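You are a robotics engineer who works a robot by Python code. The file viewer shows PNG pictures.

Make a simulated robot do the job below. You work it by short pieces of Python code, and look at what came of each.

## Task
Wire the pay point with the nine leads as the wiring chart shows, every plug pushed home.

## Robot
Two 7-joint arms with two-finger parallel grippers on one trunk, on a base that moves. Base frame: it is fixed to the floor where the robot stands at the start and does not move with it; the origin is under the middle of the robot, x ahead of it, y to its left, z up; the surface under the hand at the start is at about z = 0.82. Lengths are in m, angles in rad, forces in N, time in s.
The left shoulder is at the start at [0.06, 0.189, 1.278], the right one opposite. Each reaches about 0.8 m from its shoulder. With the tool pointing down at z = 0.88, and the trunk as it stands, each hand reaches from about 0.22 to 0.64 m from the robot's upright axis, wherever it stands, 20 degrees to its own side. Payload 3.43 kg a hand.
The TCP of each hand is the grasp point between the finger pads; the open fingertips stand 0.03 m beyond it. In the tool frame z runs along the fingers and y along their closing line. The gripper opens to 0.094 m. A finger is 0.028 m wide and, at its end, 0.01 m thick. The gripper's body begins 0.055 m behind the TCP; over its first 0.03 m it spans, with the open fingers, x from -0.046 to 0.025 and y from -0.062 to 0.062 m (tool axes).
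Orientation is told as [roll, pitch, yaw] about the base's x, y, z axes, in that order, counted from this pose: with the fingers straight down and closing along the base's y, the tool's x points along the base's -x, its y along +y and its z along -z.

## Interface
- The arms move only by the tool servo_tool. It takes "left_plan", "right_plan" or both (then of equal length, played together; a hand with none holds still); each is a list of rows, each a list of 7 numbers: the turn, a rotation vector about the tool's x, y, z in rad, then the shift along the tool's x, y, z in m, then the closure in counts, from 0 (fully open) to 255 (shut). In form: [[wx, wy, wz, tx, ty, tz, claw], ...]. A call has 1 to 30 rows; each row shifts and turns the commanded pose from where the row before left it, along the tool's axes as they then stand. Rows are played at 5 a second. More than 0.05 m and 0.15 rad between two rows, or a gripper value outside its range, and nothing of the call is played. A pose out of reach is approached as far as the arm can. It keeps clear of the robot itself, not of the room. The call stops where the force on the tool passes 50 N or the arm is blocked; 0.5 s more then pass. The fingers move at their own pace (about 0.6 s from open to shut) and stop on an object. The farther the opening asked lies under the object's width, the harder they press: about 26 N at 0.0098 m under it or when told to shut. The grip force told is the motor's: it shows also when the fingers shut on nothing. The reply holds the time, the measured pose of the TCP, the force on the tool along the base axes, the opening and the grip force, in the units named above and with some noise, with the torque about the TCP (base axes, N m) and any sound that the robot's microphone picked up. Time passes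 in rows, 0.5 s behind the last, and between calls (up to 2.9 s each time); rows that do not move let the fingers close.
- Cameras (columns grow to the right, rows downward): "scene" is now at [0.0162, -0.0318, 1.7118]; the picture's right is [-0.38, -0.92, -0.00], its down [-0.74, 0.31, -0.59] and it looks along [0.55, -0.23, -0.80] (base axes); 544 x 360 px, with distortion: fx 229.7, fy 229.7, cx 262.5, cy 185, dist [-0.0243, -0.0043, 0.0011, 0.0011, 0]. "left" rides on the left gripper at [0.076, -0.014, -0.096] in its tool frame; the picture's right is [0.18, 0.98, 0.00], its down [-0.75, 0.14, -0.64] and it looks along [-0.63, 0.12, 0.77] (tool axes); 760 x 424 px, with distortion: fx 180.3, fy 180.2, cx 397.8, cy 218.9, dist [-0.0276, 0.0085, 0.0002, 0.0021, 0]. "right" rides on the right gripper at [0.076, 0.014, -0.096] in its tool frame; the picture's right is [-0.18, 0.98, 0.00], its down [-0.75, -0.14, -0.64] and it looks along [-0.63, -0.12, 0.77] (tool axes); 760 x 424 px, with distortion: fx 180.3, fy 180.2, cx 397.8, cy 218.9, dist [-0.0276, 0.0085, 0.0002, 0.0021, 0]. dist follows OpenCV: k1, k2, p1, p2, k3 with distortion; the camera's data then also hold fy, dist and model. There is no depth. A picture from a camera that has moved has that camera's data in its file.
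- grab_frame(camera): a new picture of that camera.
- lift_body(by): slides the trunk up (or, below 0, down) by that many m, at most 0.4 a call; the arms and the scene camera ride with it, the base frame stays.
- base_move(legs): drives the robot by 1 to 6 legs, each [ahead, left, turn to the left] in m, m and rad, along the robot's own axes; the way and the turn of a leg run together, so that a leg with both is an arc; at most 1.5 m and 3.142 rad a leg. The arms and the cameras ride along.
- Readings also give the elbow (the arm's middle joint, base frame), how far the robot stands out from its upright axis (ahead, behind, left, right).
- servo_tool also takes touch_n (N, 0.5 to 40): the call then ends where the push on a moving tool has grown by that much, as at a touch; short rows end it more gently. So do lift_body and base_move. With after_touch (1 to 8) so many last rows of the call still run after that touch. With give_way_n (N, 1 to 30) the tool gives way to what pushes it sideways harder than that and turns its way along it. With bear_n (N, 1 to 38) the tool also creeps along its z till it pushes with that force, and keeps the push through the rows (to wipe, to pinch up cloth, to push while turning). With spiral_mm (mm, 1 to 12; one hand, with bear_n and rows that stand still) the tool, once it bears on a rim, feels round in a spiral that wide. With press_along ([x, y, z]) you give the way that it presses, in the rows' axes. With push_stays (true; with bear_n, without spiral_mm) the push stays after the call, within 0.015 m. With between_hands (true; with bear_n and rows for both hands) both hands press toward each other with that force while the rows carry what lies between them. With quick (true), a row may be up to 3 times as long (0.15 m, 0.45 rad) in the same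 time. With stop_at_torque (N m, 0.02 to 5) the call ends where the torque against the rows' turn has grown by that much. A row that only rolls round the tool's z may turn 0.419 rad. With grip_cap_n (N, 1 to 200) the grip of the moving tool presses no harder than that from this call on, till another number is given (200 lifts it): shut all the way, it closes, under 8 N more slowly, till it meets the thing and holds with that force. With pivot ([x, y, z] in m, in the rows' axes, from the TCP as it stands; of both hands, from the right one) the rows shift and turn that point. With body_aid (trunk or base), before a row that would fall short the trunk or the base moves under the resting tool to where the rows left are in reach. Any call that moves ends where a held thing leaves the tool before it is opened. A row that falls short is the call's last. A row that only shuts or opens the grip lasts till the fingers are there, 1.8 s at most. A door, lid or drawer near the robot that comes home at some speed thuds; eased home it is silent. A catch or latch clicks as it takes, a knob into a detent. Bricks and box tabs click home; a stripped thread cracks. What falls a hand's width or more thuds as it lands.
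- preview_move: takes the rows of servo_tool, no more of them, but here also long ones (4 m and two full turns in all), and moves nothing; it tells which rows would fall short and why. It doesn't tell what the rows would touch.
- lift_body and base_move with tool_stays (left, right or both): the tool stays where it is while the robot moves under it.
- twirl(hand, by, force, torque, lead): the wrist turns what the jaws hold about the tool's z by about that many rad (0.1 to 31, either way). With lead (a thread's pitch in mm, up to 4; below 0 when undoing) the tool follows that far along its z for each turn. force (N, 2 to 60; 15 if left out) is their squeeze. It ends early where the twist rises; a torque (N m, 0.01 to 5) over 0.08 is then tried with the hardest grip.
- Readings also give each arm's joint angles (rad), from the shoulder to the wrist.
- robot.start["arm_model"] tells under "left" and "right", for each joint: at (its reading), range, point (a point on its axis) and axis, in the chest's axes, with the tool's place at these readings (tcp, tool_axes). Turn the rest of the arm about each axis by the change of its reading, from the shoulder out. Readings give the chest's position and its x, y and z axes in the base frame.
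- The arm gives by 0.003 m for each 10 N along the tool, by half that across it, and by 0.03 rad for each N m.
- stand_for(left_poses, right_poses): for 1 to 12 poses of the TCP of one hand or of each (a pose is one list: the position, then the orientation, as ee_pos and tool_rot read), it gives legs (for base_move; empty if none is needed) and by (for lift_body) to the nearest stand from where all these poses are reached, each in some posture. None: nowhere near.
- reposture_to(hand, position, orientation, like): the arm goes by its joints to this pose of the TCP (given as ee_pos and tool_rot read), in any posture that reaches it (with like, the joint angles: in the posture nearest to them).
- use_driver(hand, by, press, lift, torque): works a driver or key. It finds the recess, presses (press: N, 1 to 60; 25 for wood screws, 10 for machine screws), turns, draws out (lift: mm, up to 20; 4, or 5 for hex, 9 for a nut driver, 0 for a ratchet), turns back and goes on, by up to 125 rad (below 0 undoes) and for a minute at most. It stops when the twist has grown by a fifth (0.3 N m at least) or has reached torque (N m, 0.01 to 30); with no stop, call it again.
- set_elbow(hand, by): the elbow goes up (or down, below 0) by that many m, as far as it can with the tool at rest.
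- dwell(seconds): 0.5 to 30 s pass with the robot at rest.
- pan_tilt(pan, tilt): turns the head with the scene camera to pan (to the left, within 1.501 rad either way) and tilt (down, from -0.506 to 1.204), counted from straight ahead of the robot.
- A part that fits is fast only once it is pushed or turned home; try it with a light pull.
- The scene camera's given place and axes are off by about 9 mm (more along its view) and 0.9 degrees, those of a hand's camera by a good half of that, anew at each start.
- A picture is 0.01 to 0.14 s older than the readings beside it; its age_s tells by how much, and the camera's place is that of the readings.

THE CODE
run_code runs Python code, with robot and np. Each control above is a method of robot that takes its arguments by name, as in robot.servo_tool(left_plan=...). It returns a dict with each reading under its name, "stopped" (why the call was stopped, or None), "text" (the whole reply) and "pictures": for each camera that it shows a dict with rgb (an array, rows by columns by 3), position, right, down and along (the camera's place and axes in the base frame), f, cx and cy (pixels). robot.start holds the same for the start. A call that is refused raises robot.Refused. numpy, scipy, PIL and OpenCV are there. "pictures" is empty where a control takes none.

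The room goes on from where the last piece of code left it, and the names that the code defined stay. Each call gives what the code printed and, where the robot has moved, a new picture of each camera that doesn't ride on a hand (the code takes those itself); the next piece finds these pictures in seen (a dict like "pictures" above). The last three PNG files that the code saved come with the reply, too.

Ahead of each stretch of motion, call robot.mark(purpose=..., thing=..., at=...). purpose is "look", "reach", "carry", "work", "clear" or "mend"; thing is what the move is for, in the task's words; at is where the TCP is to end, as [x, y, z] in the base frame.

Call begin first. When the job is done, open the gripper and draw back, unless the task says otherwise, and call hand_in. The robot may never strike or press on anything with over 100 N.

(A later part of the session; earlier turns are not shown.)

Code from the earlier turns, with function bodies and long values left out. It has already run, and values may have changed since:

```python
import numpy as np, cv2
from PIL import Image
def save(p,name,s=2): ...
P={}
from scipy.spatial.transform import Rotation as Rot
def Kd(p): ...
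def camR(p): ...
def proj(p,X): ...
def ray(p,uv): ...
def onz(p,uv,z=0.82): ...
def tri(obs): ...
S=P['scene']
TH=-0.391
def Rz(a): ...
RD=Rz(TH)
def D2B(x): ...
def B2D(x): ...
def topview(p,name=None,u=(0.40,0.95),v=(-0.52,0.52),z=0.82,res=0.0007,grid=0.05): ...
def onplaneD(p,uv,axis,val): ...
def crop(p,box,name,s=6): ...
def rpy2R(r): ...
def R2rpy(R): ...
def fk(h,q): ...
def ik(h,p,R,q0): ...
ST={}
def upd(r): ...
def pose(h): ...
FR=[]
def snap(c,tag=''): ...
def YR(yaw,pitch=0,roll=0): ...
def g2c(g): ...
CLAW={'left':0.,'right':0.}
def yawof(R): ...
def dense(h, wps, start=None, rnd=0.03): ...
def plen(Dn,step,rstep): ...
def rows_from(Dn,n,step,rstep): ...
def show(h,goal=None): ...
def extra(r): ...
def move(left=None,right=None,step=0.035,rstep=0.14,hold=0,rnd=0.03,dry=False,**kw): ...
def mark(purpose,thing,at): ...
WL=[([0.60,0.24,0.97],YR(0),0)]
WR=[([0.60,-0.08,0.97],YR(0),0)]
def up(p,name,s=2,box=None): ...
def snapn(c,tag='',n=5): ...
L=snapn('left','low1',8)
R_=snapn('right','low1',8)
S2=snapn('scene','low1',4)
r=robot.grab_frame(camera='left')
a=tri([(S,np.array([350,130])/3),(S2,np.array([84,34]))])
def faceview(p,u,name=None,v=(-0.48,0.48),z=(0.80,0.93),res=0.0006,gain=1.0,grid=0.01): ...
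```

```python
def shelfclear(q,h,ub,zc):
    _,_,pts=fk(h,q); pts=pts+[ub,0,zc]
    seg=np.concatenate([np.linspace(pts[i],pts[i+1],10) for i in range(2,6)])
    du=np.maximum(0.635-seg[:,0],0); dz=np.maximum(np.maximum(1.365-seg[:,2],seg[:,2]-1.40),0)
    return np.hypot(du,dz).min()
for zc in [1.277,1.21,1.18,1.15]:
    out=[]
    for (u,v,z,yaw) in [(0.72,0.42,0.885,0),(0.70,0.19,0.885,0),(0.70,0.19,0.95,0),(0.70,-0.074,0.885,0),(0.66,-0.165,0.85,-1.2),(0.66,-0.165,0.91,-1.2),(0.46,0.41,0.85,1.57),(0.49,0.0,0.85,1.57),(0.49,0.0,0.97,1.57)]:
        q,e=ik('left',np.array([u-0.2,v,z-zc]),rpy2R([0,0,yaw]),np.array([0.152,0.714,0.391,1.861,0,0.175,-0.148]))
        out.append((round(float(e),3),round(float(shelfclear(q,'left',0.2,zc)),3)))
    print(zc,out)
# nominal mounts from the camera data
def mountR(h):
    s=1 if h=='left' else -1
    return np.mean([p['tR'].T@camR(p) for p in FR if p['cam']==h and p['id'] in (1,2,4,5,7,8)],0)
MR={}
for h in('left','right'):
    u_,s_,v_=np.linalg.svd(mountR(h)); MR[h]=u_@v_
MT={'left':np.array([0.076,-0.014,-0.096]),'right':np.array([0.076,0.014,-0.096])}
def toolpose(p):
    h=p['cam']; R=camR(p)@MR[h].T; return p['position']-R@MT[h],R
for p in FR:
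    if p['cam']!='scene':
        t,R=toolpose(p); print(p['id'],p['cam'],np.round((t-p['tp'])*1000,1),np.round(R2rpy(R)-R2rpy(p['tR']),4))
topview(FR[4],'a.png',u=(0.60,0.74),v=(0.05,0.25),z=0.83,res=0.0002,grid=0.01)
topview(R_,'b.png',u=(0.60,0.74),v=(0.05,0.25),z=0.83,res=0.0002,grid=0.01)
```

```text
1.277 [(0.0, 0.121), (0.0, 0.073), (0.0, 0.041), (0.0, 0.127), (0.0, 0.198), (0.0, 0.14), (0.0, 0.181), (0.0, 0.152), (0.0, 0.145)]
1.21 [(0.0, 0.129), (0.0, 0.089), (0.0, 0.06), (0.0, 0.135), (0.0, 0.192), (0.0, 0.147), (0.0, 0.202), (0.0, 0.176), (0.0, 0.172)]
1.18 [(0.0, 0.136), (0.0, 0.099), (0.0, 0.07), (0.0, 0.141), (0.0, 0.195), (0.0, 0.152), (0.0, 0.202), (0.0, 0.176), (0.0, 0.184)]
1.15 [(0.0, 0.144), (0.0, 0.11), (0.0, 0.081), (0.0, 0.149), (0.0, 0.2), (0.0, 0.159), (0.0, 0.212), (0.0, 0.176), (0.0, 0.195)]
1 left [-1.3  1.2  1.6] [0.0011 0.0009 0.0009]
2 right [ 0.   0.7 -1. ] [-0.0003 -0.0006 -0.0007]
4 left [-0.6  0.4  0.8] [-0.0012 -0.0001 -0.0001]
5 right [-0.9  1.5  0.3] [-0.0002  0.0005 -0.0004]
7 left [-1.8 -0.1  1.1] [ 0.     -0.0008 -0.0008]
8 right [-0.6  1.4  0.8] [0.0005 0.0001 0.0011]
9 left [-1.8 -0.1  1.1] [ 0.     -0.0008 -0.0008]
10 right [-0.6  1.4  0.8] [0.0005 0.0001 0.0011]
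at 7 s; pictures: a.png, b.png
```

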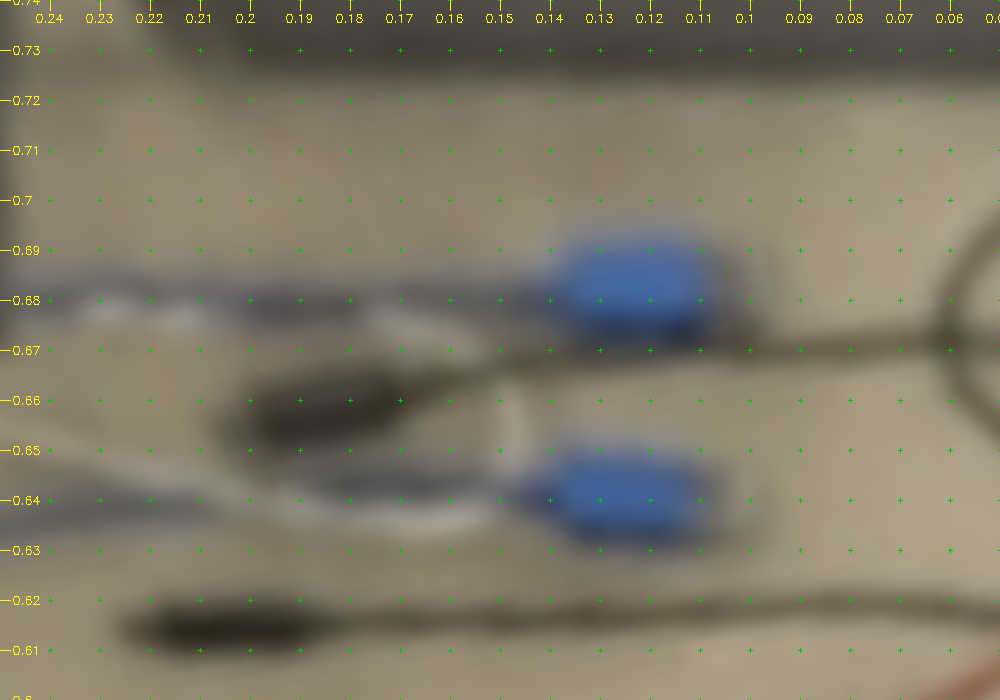

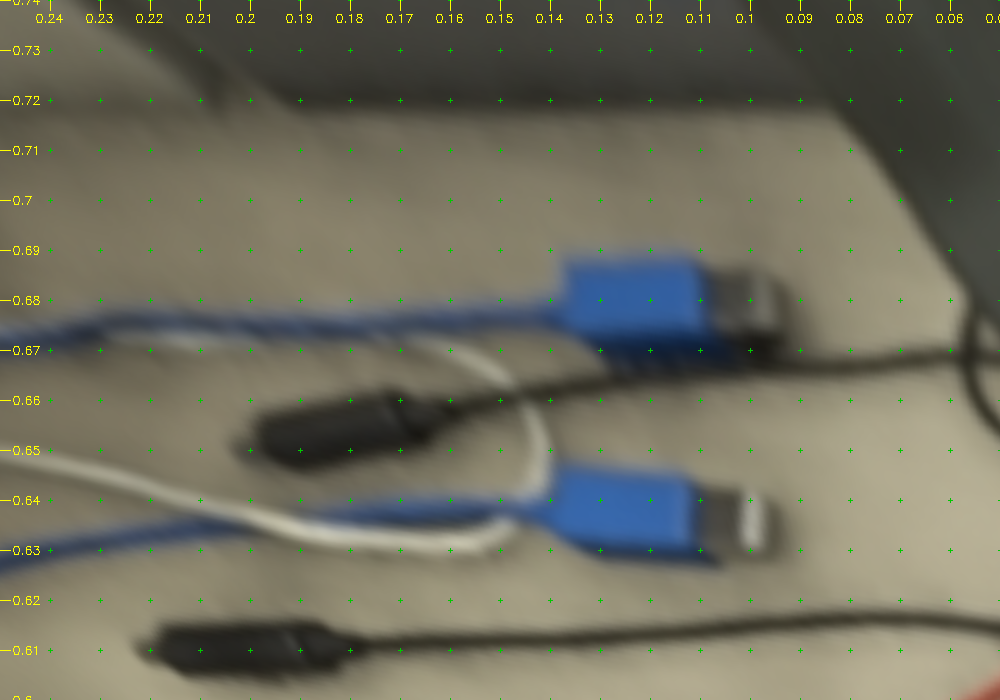

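```python
mark('reach','the blue lead in the back row',[0.60,0.24,0.89])
r=upd(robot.lift_body(by=-0.08,tool_stays='right')); extra(r); show('left'); show('right'); print(ST['chest position'],ST['left_elbow'],ST['right_elbow'])
A1=snapn('left','low2',5); A2=snapn('right','low2',5)
for p in(A1,A2): print(B2D(toolpose(p)[0]))
mark('reach','the far plug of the blue lead',[0.680,0.127,0.895])
r=move([([0.680,0.127,0.895],YR(-np.pi/2),g2c(0.034))],[([0.60,-0.31,0.93],YR(0),0)],hold=1)
print(ST['chest position'],B2D(ST['left_elbow']),B2D(ST['right_elbow']))
A3=snapn('left','b1far_hover',5); A4=snapn('right','park',5)
for p in(A3,A4): print(B2D(toolpose(p)[0]))
up(A1,'a.png'); up(A3,'b.png'); up(A4,'c.png')
```

```text
left: p=[0.5989 0.2405 0.8911] rpy=[ 0.     0.001 -0.003] F=[ 0.1 -0.3 -0.9] M=[ 0.01  0.   -0.01] gap=0.0942 gf=0.1
right: p=[ 0.5988 -0.0803  0.9706] rpy=[-0.     0.001 -0.005] F=[0.  0.7 0.2] M=[ 0.02  0.01 -0.01] gap=0.0938 gf=0.1
[0.1856, -0.0748, 1.2008] [0.5671, 0.0128, 1.3581] [0.3873, -0.2926, 1.4127]
[0.5985 0.2395 0.8913]
[ 0.5977 -0.0792  0.9714]
  >> None | left joints allow a turn about the tool's z of: [1.571, -4.363] | right joints allow a turn about the tool's z of: [3.316, -2.618]
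left: p=[0.68   0.1254 0.8954] rpy=[-0.002 -0.001 -1.57 ] F=[ 0.8  0.2 -0.4] M=[0.   0.04 0.01] gap=0.0335 gf=0.1 err_mm=[ 0.  -1.6  0.4]
right: p=[ 0.6018 -0.3114  0.9308] rpy=[-0.003  0.004  0.005] F=[-0.3 -0.4  0. ] M=[-0.01 -0.01  0.  ] gap=0.0938 gf=0.1 err_mm=[ 1.8 -1.4  0.8]
[0.1851, -0.0767, 1.1989] [0.5396 0.1503 1.3332] [ 0.4875 -0.2706  1.3802]
[0.679  0.1278 0.8949]
[ 0.6019 -0.3111  0.9299]
at 13 s; pictures: scene, a.png, b.png, c.png
```

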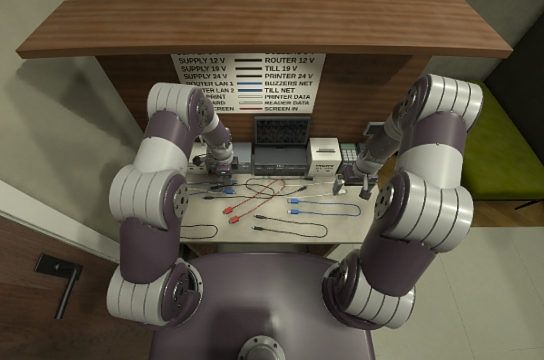

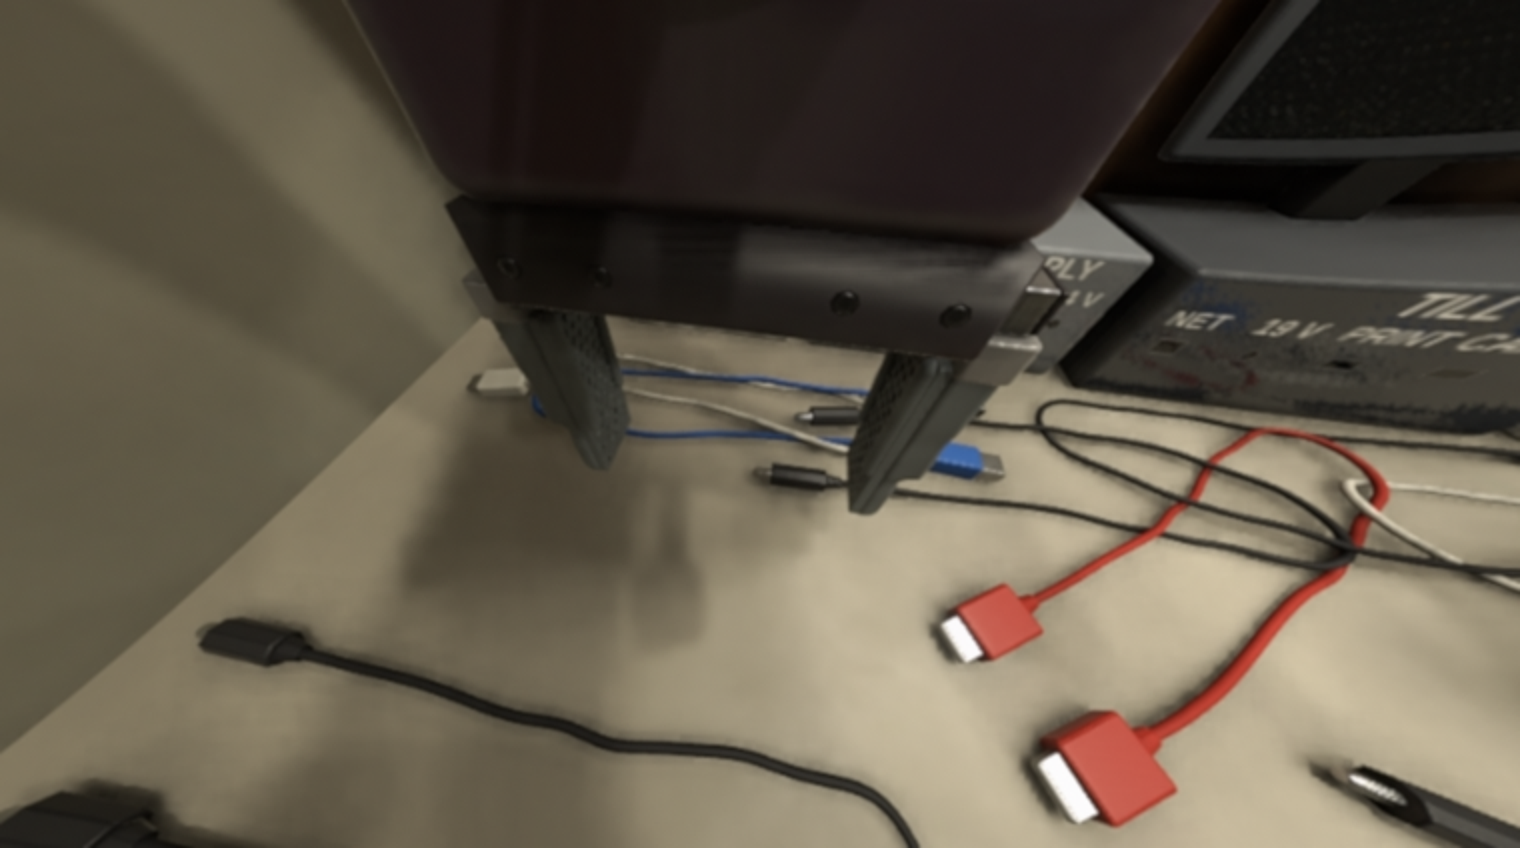

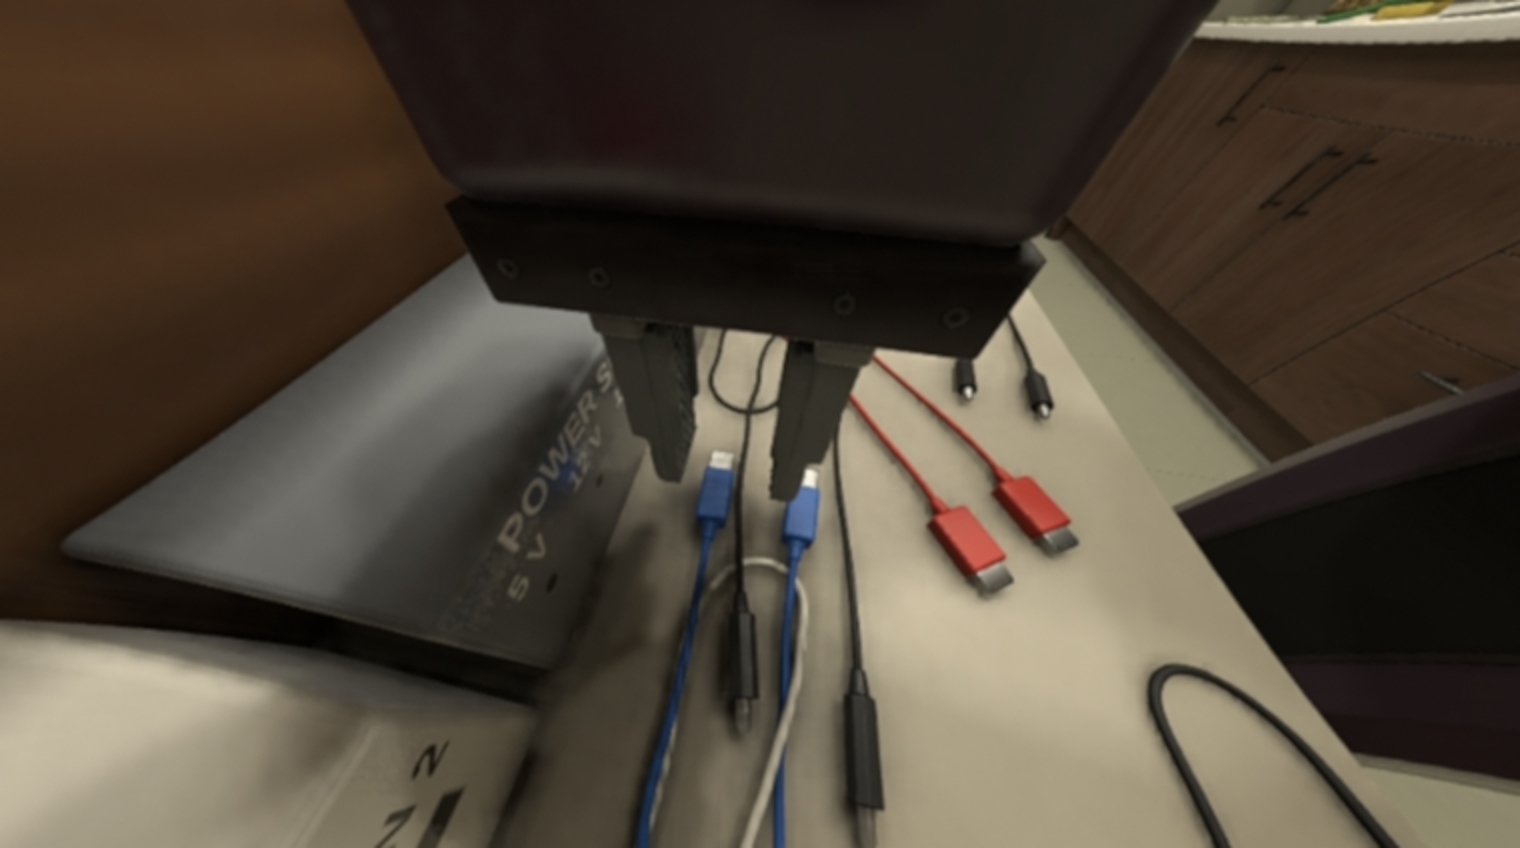

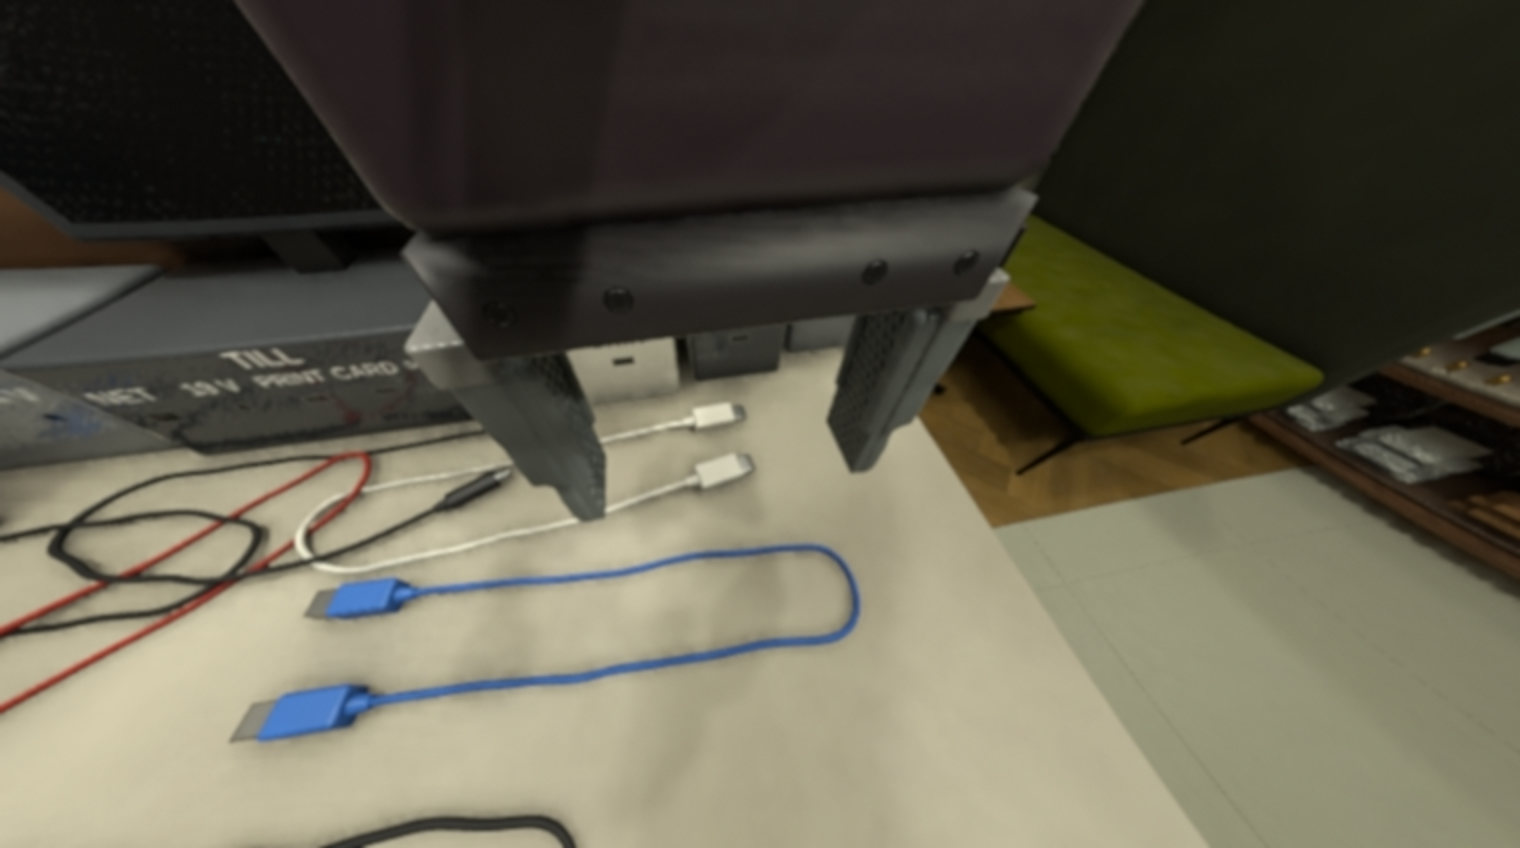

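```python
from scipy import ndimage as ndi
CAL={'left':np.zeros(6),'right':np.zeros(6)}
def cal(p,x=None,dp=None):
    if p['cam']=='scene': return p
    if 'raw' in p: p=p['raw']
    h=p['cam']; x=CAL[h] if x is None else x
    t,R=toolpose(p); q=dict(p); q['raw']=p
    Rc=R@Rot.from_rotvec(x[3:6]).as_matrix()@MR[h]
    q['position']=t+R@(MT[h]+x[:3])+(0 if dp is None else D2B(dp)); q['right'],q['down'],q['along']=Rc.T; q['T']=t; q['R']=R
    return q
def handmask(p,dil=6):
    q=cal(p); m=np.zeros(p['rgb'].shape[:2],np.uint8); g=p['gap']/2
    for s in(1,-1):
        pts=[[x,s*y,z] for x in(-0.016,0.016) for (y,z) in((g-0.001,0.032),(g+0.013,0.032),(g-0.001,-0.056),(g+0.03,-0.056),(g+0.02,0.0))]
        uv=proj(q,np.array(pts)@q['R'].T+q['T']); cv2.fillConvexPoly(m,cv2.convexHull(uv.astype(np.int32)),1)
    poly={'left':[(1215,0),(1050,230),(1048,265),(975,360),(495,303),(443,205),(345,0)],'right':[(1145,0),(1040,195),(975,305),(478,362),(403,250),(235,0)]}[p['cam']]
    poly=np.array([(759.5-a/2,423.5-b/2) for a,b in poly]); cv2.fillPoly(m,[poly.astype(np.int32)],1)
    return cv2.dilate(m,np.ones((2*dil+1,2*dil+1),np.uint8))
res=0.001
us=np.arange(0.715,0.448,-res); vs=np.arange(0.44,-0.44,-res); VV,UU=np.meshgrid(vs,us)
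plugs0=[(0.697,0.40),(0.655,0.395),(0.687,0.122),(0.646,0.122),(0.663,0.19),(0.62,0.205),(0.703,-0.19),(0.66,-0.165),(0.687,-0.32),(0.643,-0.315),(0.565,0.128),(0.525,0.10),(0.602,-0.125),(0.558,-0.125),(0.505,0.41),(0.462,0.41),(0.538,0.005),(0.493,0.012)]
okm=np.ones_like(UU,bool)
for a,b in plugs0: okm&=~((np.abs(UU-a)<0.022)&(np.abs(VV-b)<0.036))
okm&=~((UU>0.695)&(VV<0.05))
def gray(p): 
    if 'lg' not in p: p['lg']=np.log(p.get('f32',p['rgb'].astype(np.float32))[...,1]+12).astype(np.float32)
    return p['lg']
def tv(p,x,z,sig,dp=None):
    q=cal(p,x,dp); uv=proj(q,D2B(np.stack([UU,VV,np.full_like(UU,z)],-1))).astype(np.float32)
    g=ndi.map_coordinates(gray(p),[uv[...,1],uv[...,0]],order=1,mode='nearest').astype(np.float32)
    return cv2.GaussianBlur(g,(0,0),sig)-cv2.GaussianBlur(g,(0,0),sig*2),uv
def calib(h,ids,x0,z0,sig,perframe=False):
    Ms=[]
    for i in ids:
        p=FR[i]; _,uv=tv(p,x0,z0,sig); hm=handmask(p); hm[:3]=1;hm[-3:]=1;hm[:,:3]=1;hm[:,-3:]=1
        m=cv2.remap(hm,uv[...,0],uv[...,1],cv2.INTER_NEAREST,borderValue=1)==0
        Ms.append(cv2.erode(m.astype(np.uint8),np.ones((int(6*sig)+1,)*2,np.uint8)).astype(bool)&okm)
    sub=np.zeros_like(okm); sub[::2,::2]=True
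    def f(y):
        x=np.r_[y[0:2]*1e-3,x0[2],y[2:5]*1e-3]; z=z0+y[5]*1e-3
        T=[tv(FR[i],x,z,sig,y[6+3*k:9+3*k]*1e-3 if perframe else None)[0] for k,i in enumerate(ids)]
        r=[]
        for a in range(len(ids)):
            for b in range(a):
                m=Ms[a]&Ms[b]&sub
                if m.sum()>200:
                    A=T[a][m];B=T[b][m]; r.append(A/A.std()-B/B.std())
        if perframe: r.append(y[6:]*3)
        return np.concatenate(r)
    y0=np.r_[x0[:2]*1e3,x0[3:6]*1e3,0,np.zeros(3*len(ids) if perframe else 0)]
    y=y0.copy()
    for it in range(6):
        r=f(y); J=np.stack([(f(y+0.2*e)-r)/0.2 for e in np.eye(len(y))],1); w=1/(1+(r/1.0)**2)
        if perframe: w[-3*len(ids):]=1
        y=y-1.3*np.linalg.solve(J.T@(J*w[:,None])+0.05*np.eye(len(y)),J.T@(w*r))
    print(h,sig,np.round(y,2),'rms',f(y0).std(),f(y).std())
    return np.r_[y[0:2]*1e-3,x0[2],y[2:5]*1e-3],z0+y[5]*1e-3
print([(p['id'],p['cam'],p['tag']) for p in FR])
ZC={}
for h,ids in(('left',[4,9,12,14]),('right',[2,5,10,13,15])):
    x=np.zeros(6); z=0.822
    for sig in(5,2.5): x,z=calib(h,ids,x,z,sig)
    CAL[h]=x; ZC[h]=z; print(h,x,z)
    calib(h,ids,x,z,2.5,True)
```

```text
[(0, 'scene', 'start'), (1, 'left', 'start'), (2, 'right', 'start'), (3, 'scene', 'stand'), (4, 'left', 'stand'), (5, 'right', 'stand'), (6, 'scene', 'low1'), (7, 'left', 'low1'), (8, 'right', 'low1'), (9, 'left', 'low1'), (10, 'right', 'low1'), (11, 'scene', 'low1'), (12, 'left', 'low2'), (13, 'right', 'low2'), (14, 'left', 'b1far_hover'), (15, 'right', 'park')]
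left 5 [ 4.42  1.19  3.9  -8.55 -3.37 -2.41] rms 0.6343538 0.43597883
left 2.5 [  5.27   1.28   6.45 -11.19  -6.1    1.03] rms 0.5495298 0.56351894
left [ 0.0053  0.0013  0.      0.0064 -0.0112 -0.0061] 0.8206193966133173
left 2.5 [ 7.01  3.    7.23 -6.42 -2.73  1.35  3.55  0.14  2.56  3.12  0.22  2.14  2.44 -0.22  2.   -0.15 -2.26  3.62] rms 0.5639772621332135 0.5214055596420551
right 5 [  2.63   2.77  -9.27 -10.01   0.76   1.  ] rms 0.55150354 0.34410468
right 2.5 [  3.03   5.35  -8.09 -11.35  -0.41  -0.42] rms 0.4415367 0.42104703
right [ 0.003   0.0053  0.     -0.0081 -0.0114 -0.0004] 0.8225877836868388
right 2.5 [ 10.15   7.83  -2.39 -13.21   1.05   4.31   6.39   3.74   1.16   6.38   1.47   3.42   6.7   -0.6    3.76   6.61  -0.58   3.95   5.93  -0.56   5.56] rms 0.4196810619507708 0.4168588268935905
at 13 s; pictures: none, as the robot has not moved
```

```python
def overlay(ids,name,z=0.822,u=(0.45,0.74),v=(-0.1,0.45),res=0.0004):
    ims=[]
    for i in ids:
        t=topview(cal(FR[i]),u=u,v=v,z=z,res=res,grid=0)[...,1].astype(np.float32)
        t=np.clip(t/cv2.GaussianBlur(t+1,(0,0),30)*170,0,255); ims.append(t)
    Image.fromarray(np.stack(ims,-1).astype(np.uint8)).save(name)
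overlay([9,12,14],'a.png',z=ZC['left']); overlay([10,13,15],'b.png',z=ZC['right'],v=(-0.4,0.15))
```

```text
at 13 s; pictures: a.png, b.png
```

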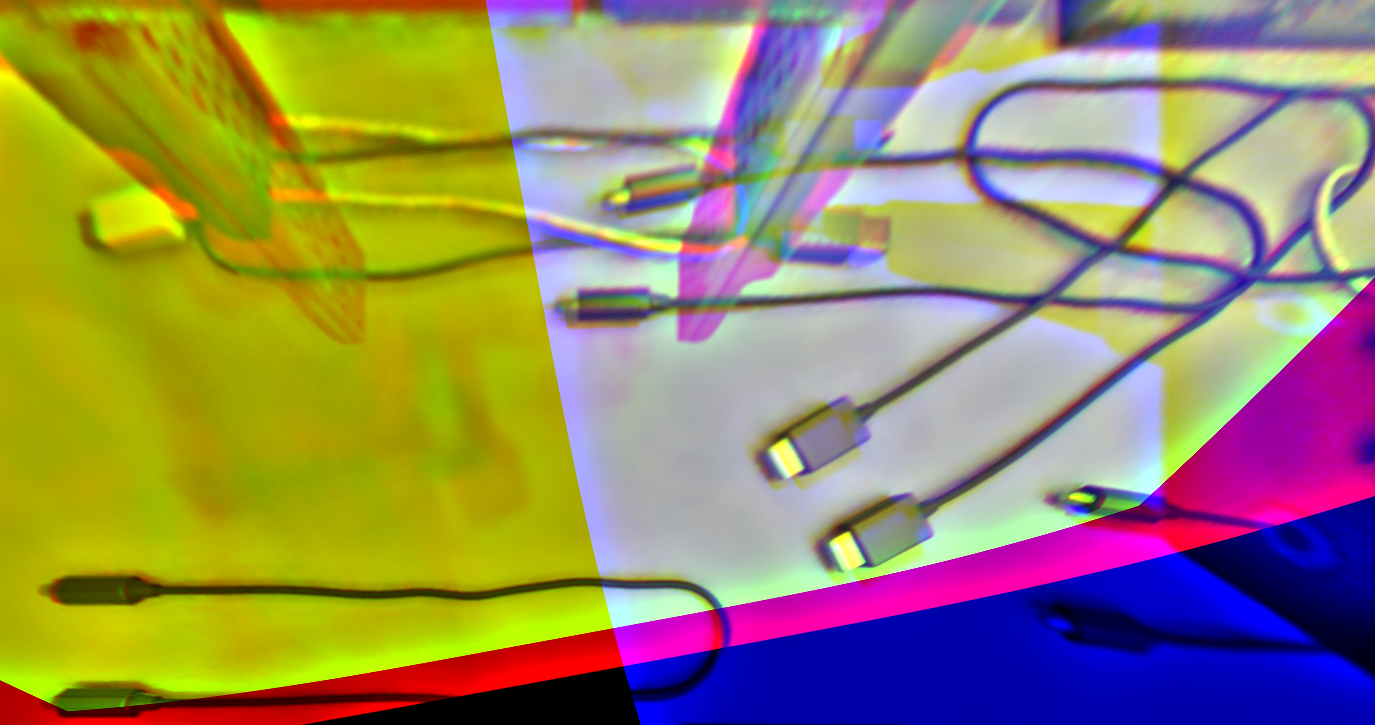

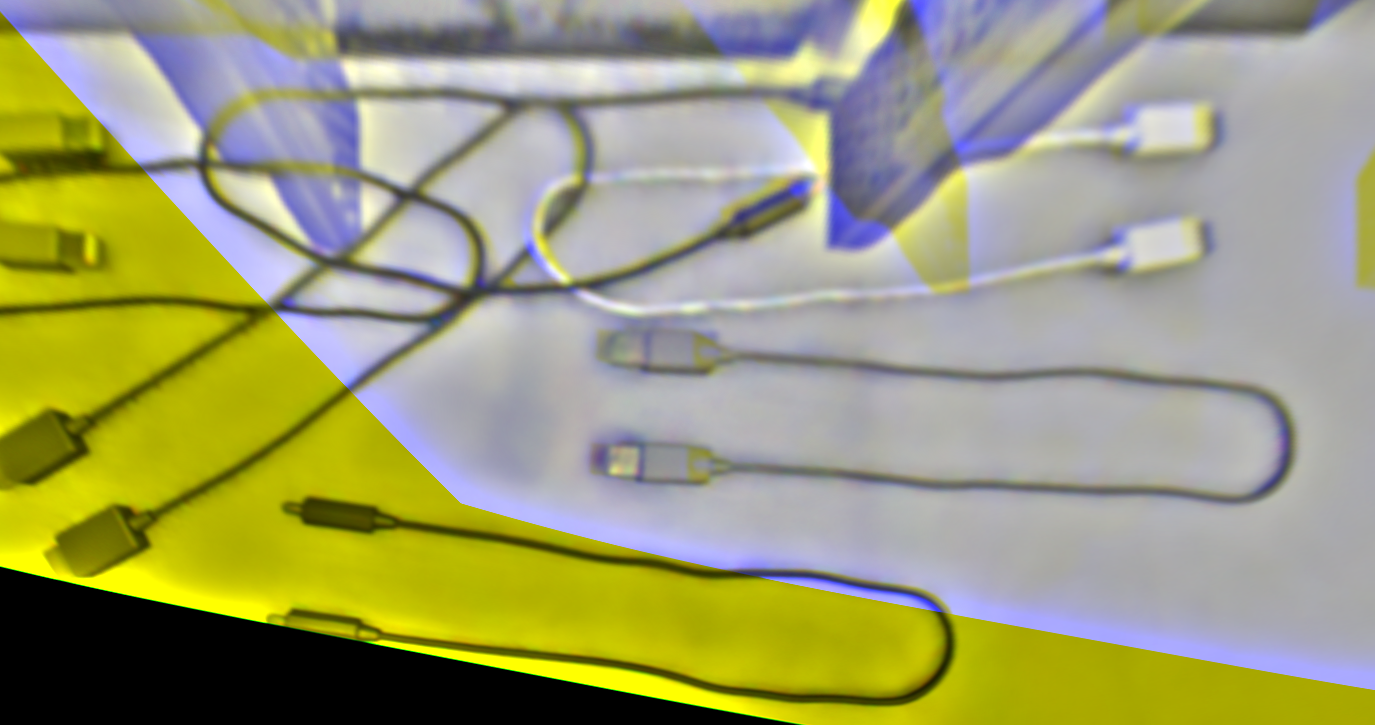

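```python
def zoom(p,box,s=10,gain=1.5,gam=0.8,pts=None,ticks=5):
    # box in the upright (180-turned) picture; returns array
    im=p.get('f32',p['rgb'].astype(np.float32))[::-1,::-1]
    x0,y0,x1,y1=box
    X,Y=np.meshgrid(x0+np.arange((x1-x0)*s)/s,y0+np.arange((y1-y0)*s)/s)
    o=cv2.remap(np.ascontiguousarray(im),X.astype(np.float32),Y.astype(np.float32),cv2.INTER_CUBIC)
    o=np.ascontiguousarray(np.clip((np.clip(o,0,255)*gain/255)**gam*255,0,255).astype(np.uint8))
    if ticks:
        for x in range(int(np.ceil(x0/ticks)*ticks),x1,ticks):
            cv2.line(o,((x-x0)*s,0),((x-x0)*s,8),(255,255,0),1)
            if x%(2*ticks)==0: cv2.putText(o,str(x),((x-x0)*s-12,20),0,0.4,(255,255,0),1)
        for y in range(int(np.ceil(y0/ticks)*ticks),y1,ticks):
            cv2.line(o,(0,(y-y0)*s),(8,(y-y0)*s),(255,255,0),1)
            if y%(2*ticks)==0: cv2.putText(o,str(y),(10,(y-y0)*s+4),0,0.4,(255,255,0),1)
    if pts is not None:
        for line,col in pts:
            uv=np.array([759,423])-proj(p,np.array(line)); q=((uv-[x0,y0])*s)
            if len(q)==1: cv2.drawMarker(o,tuple(np.round(q[0]).astype(int)),col,cv2.MARKER_CROSS,9,1)
            else: cv2.polylines(o,[np.round(q*16).astype(np.int32)],False,col,1,cv2.LINE_AA,4)
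    return o
def tipwire(q):
    g=q['gap']/2; L=[]
    for s in(1,-1):
        pts=np.array([[0.014,s*g,-0.02],[0.014,s*g,0.03],[-0.014,s*g,0.03],[-0.014,s*g,-0.02],[-0.014,s*g,0.03],[0.014,s*g,0.03],[0.014,s*(g+0.01),0.03]])
        L.append((pts@q['R'].T+q['T'],(0,255,0)))
    return L
for nm,i,box in(('a',12,(270,170,470,270)),('b',14,(300,170,440,270)),('c',15,(260,170,460,270))):
    q=cal(FR[i]); Image.fromarray(zoom(q,box,s=8,gain=1.8,pts=tipwire(q))).save(nm+'.png')
```

```text
at 13 s; pictures: a.png, b.png, c.png
```

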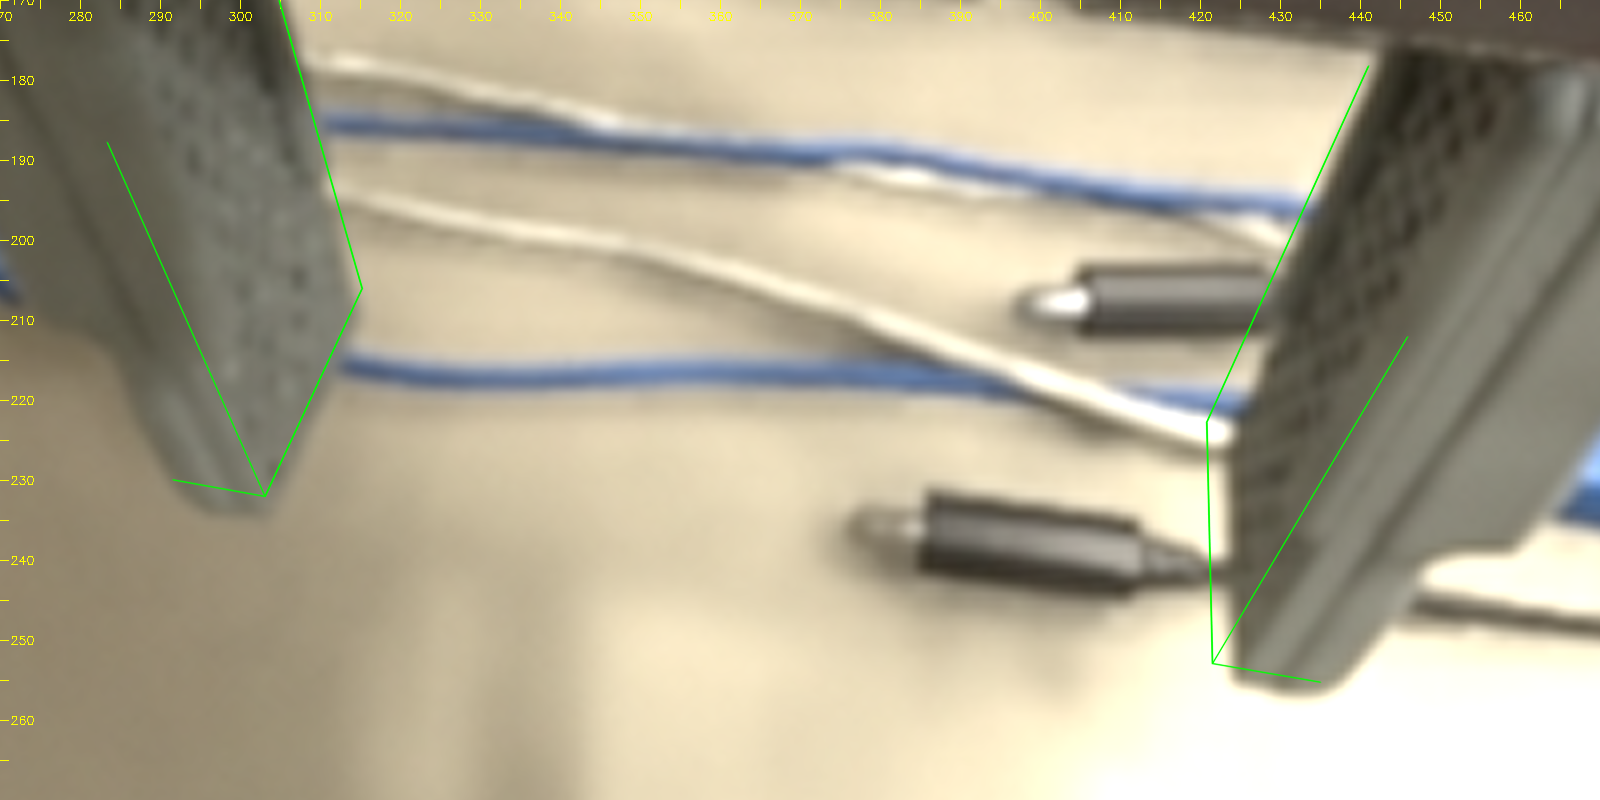

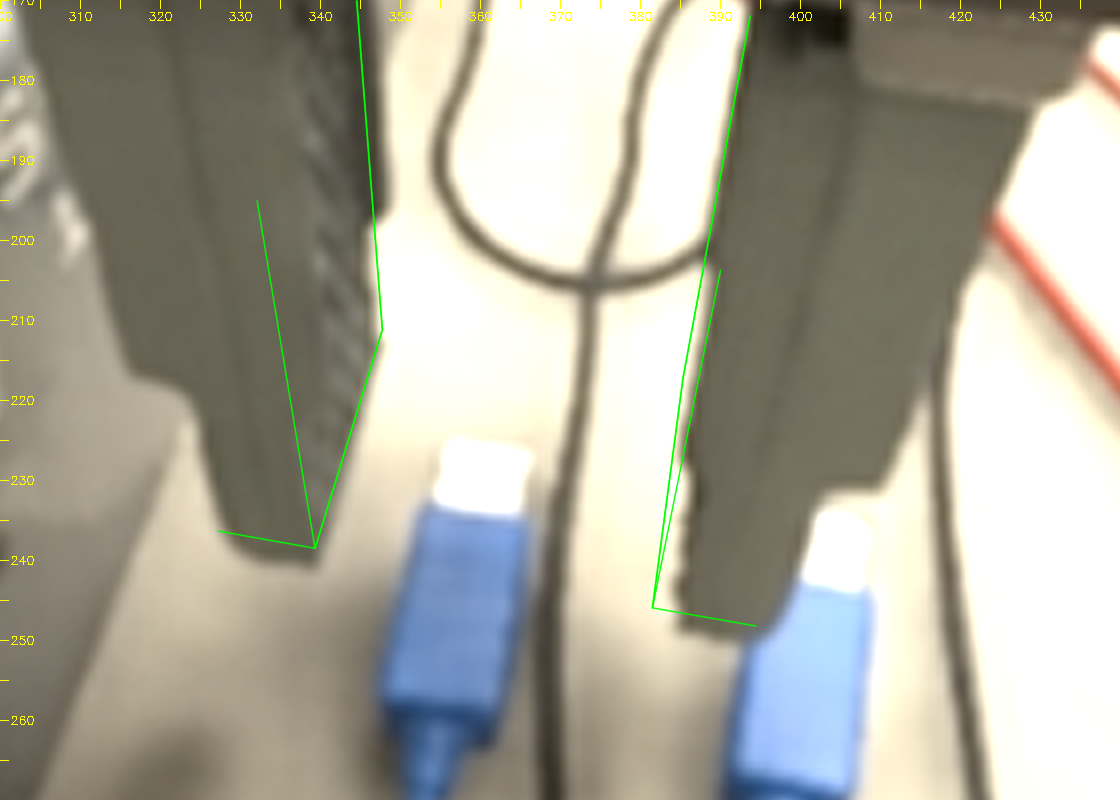

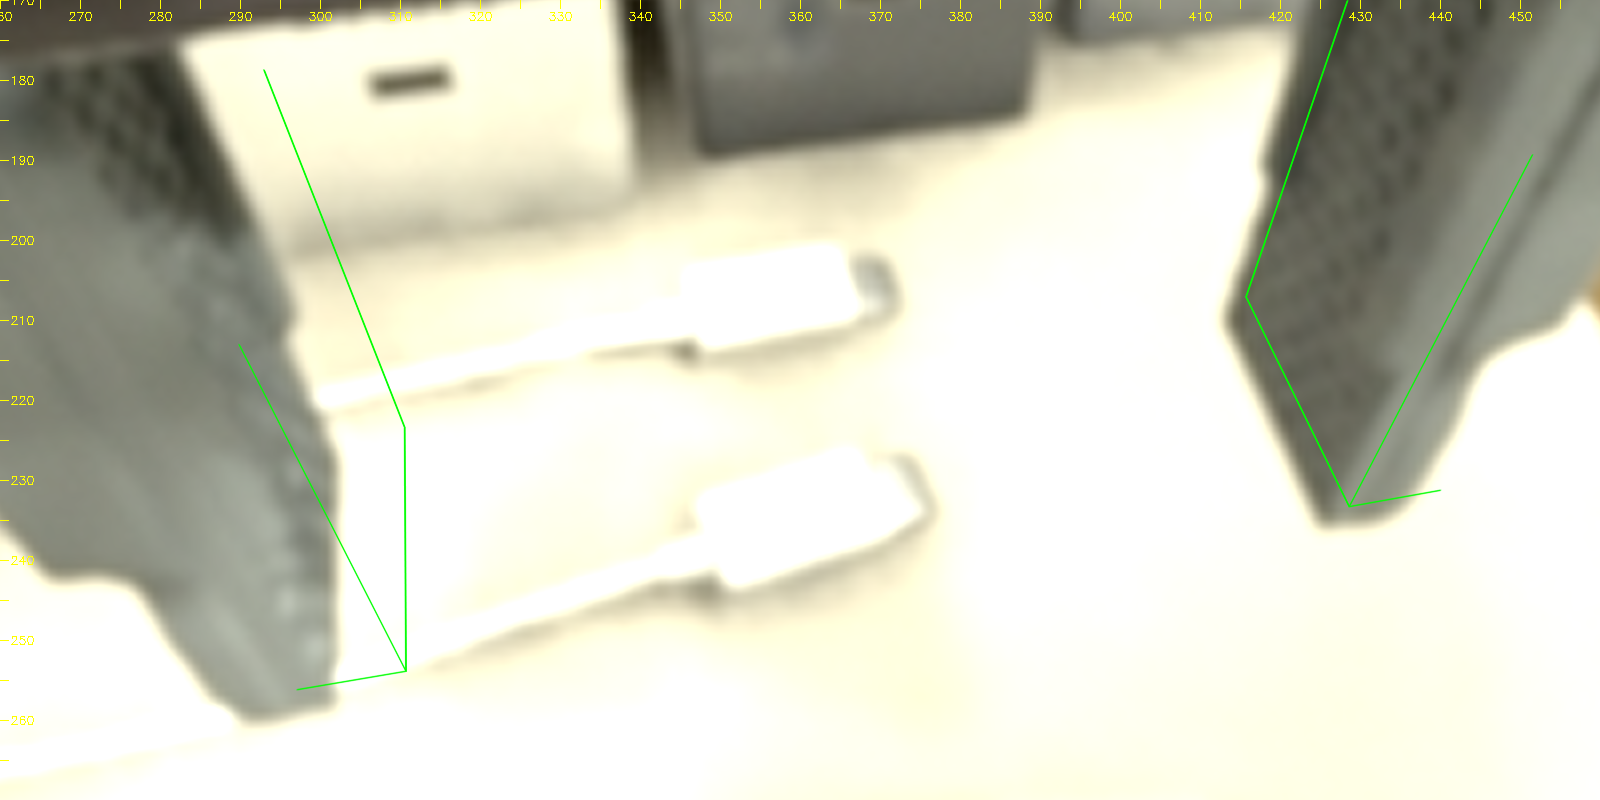

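```python
def U2P(x,y): return np.array([759-x,423-y],float)
FOBS=[(12,1,1,303.7,234.5),(12,1,-1,314.5,209.5),(12,-1,1,424.3,255.5),(12,-1,-1,423.7,226),(14,1,1,339.6,241.2),(14,1,-1,347,215),(14,-1,1,384.8,248.8),
      (15,1,1,302,258.5),(15,1,-1,302.3,228),(15,-1,1,424.8,235.8),(15,-1,-1,413,210)]
def joint(ids,y0,sig,perframe=False,its=8,wf=12):
    def un(y): return {'left':y[0:6]*1e-3,'right':y[6:12]*1e-3},0.822+y[12]*1e-3
    X,z=un(y0); Ms=[]
    for i in ids:
        p=FR[i]; _,uv=tv(p,X[p['cam']],z,sig); hm=handmask(p); hm[:3]=1;hm[-3:]=1;hm[:,:3]=1;hm[:,-3:]=1
        m=cv2.remap(hm,uv[...,0],uv[...,1],cv2.INTER_NEAREST,borderValue=1)==0
        Ms.append(cv2.erode(m.astype(np.uint8),np.ones((int(6*sig)+1,)*2,np.uint8)).astype(bool)&okm)
    sub=np.zeros_like(okm); sub[::2,::2]=True
    cache={}
    def T_(i,x,z,dp):
        k=(i,x.tobytes(),z,None if dp is None else dp.tobytes())
        if k not in cache:
            t=tv(FR[i],x,z,sig,dp)[0]; cache[k]=t/np.sqrt(cv2.GaussianBlur(t*t,(0,0),sig*4)+0.012**2)
        return cache[k]
    def f(y):
        X,z=un(y)
        T=[T_(i,X[FR[i]['cam']],z,y[15+3*k:18+3*k]*1e-3 if perframe else None) for k,i in enumerate(ids)]
        r=[]
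        for a in range(len(ids)):
            for b in range(a):
                m=Ms[a]&Ms[b]&sub
                if m.sum()>200: r.append(T[a][m]-T[b][m])
        e=[]
        for i,sy,sx,a,b in FOBS:
            q=cal(FR[i],X[FR[i]['cam']]); pt=np.array([sx*(0.014+y[13]*1e-3),sy*(q['gap']/2+y[14]*1e-3),0.03])
            e.append(proj(q,q['T']+q['R']@pt)-U2P(a,b))
        e=np.concatenate(e)*wf
        if perframe: e=np.r_[e,y[15:]*6]
        return np.concatenate(r),e
    y=np.r_[y0[:15],np.zeros(3*len(ids) if perframe else 0)]
    for it in range(its):
        r,e=f(y); Js=[f(y+0.3*k) for k in np.eye(len(y))]; Jm=[f(y-0.3*k) for k in np.eye(len(y))]
        J=np.stack([(a[0]-b[0])/0.6 for a,b in zip(Js,Jm)],1); Je=np.stack([(a[1]-b[1])/0.6 for a,b in zip(Js,Jm)],1); w=1/(1+(r/0.7)**2)
        y=y-np.linalg.solve(J.T@(J*w[:,None])+Je.T@Je+0.05*np.eye(len(y)),J.T@(w*r)+Je.T@e); cache.clear()
    r,e=f(y); print(np.round(y[:15],2),'rms',r.std(),np.round(e[:2*len(FOBS)]/wf,1))
    if perframe: print(np.round(y[15:].reshape(-1,3),1))
    return y
import time; t0=time.time()
ids=[4,9,12,14,5,10,15]
y=np.r_[CAL['left']*1e3,CAL['right']*1e3,0,0,1.4]
y=joint(ids,y,3,its=5); print(time.time()-t0)
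y2=joint(ids,y,2.5,True,its=4); print(time.time()-t0)
```

```text
[  4.81   1.97  -4.58   0.67  -6.95  -2.95   1.32   0.19  -1.76  -9.91 -12.7    0.49   1.97  -0.39   1.96] rms 0.40284172 [-0.  -0.  -0.6  0.1  0.   0.3  0.5 -0.1  0.6  0.5  0.   0.7 -0.3  0.2  0.1  0.1 -0.4 -0.2 -0.5 -0.7 -0.  -0.6]
49.931374311447144
[ 2.85  2.47 -3.49  1.85 -1.02 -1.09  0.13  0.23 -0.43 -9.23 -8.47  2.7  -0.02 -0.62  1.46] rms 0.38050795 [ 0.1 -0.3 -0.4 -0.1 -0.2  0.1  0.3 -0.3  0.2  0.2 -0.2  0.4 -0.   0.   0.3  0.4 -0.1  0.  -0.3 -0.2  0.1 -0.3]
[[ 1.3  0.1  0.5]
 [ 0.1  0.6 -0.6]
 [-0.8  0.4 -0.3]
 [-0.7  0.6  0.8]
 [ 0.6  0.3 -0.3]
 [ 0.3 -0.2  0.1]
 [-1.   0.3 -0.3]]
115.66530513763428
at 13 s; pictures: none, as the robot has not moved
```

```python
CAL['left']=y2[:6]*1e-3; CAL['right']=y2[6:12]*1e-3
ZD=0.820
def tvs(fs,name,u,v,z,res=0.00015,gain=1.4):
    ims=[np.clip(topview(cal(f),u=u,v=v,z=z,res=res,grid=0.01)*gain,0,255).astype(np.uint8) for f in fs]
    Image.fromarray(np.hstack(ims)).save(name)
tvs([FR[14],FR[10],FR[12]],'a.png',(0.62,0.705),(0.085,0.165),0.832)
q=cal(FR[14])
for z in(0.829,0.831,0.833):
    print(z,B2D(onz(q,[U2P(353.3,233.2),U2P(366,235),U2P(347.8,257.5),U2P(362.3,259)],z))[:,:2].ravel())
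print(B2D(onz(q,[U2P(361.5,263.5)],ZD)))
Image.fromarray(np.hstack([zoom(FR[15],(105,330,200,385),s=9,gain=1.0),zoom(FR[12],(440,205,520,260),s=9,gain=1.2)])).save('b.png')
```

```text
0.829 [0.6935 0.1114 0.6799 0.111  0.6929 0.1386 0.679  0.1375]
0.831 [0.6931 0.1125 0.6798 0.1122 0.6926 0.1395 0.6788 0.1384]
0.833 [0.6928 0.1137 0.6796 0.1133 0.6923 0.1403 0.6787 0.1392]
[[0.6795 0.1385 0.82  ]]
at 13 s; pictures: a.png, b.png
```

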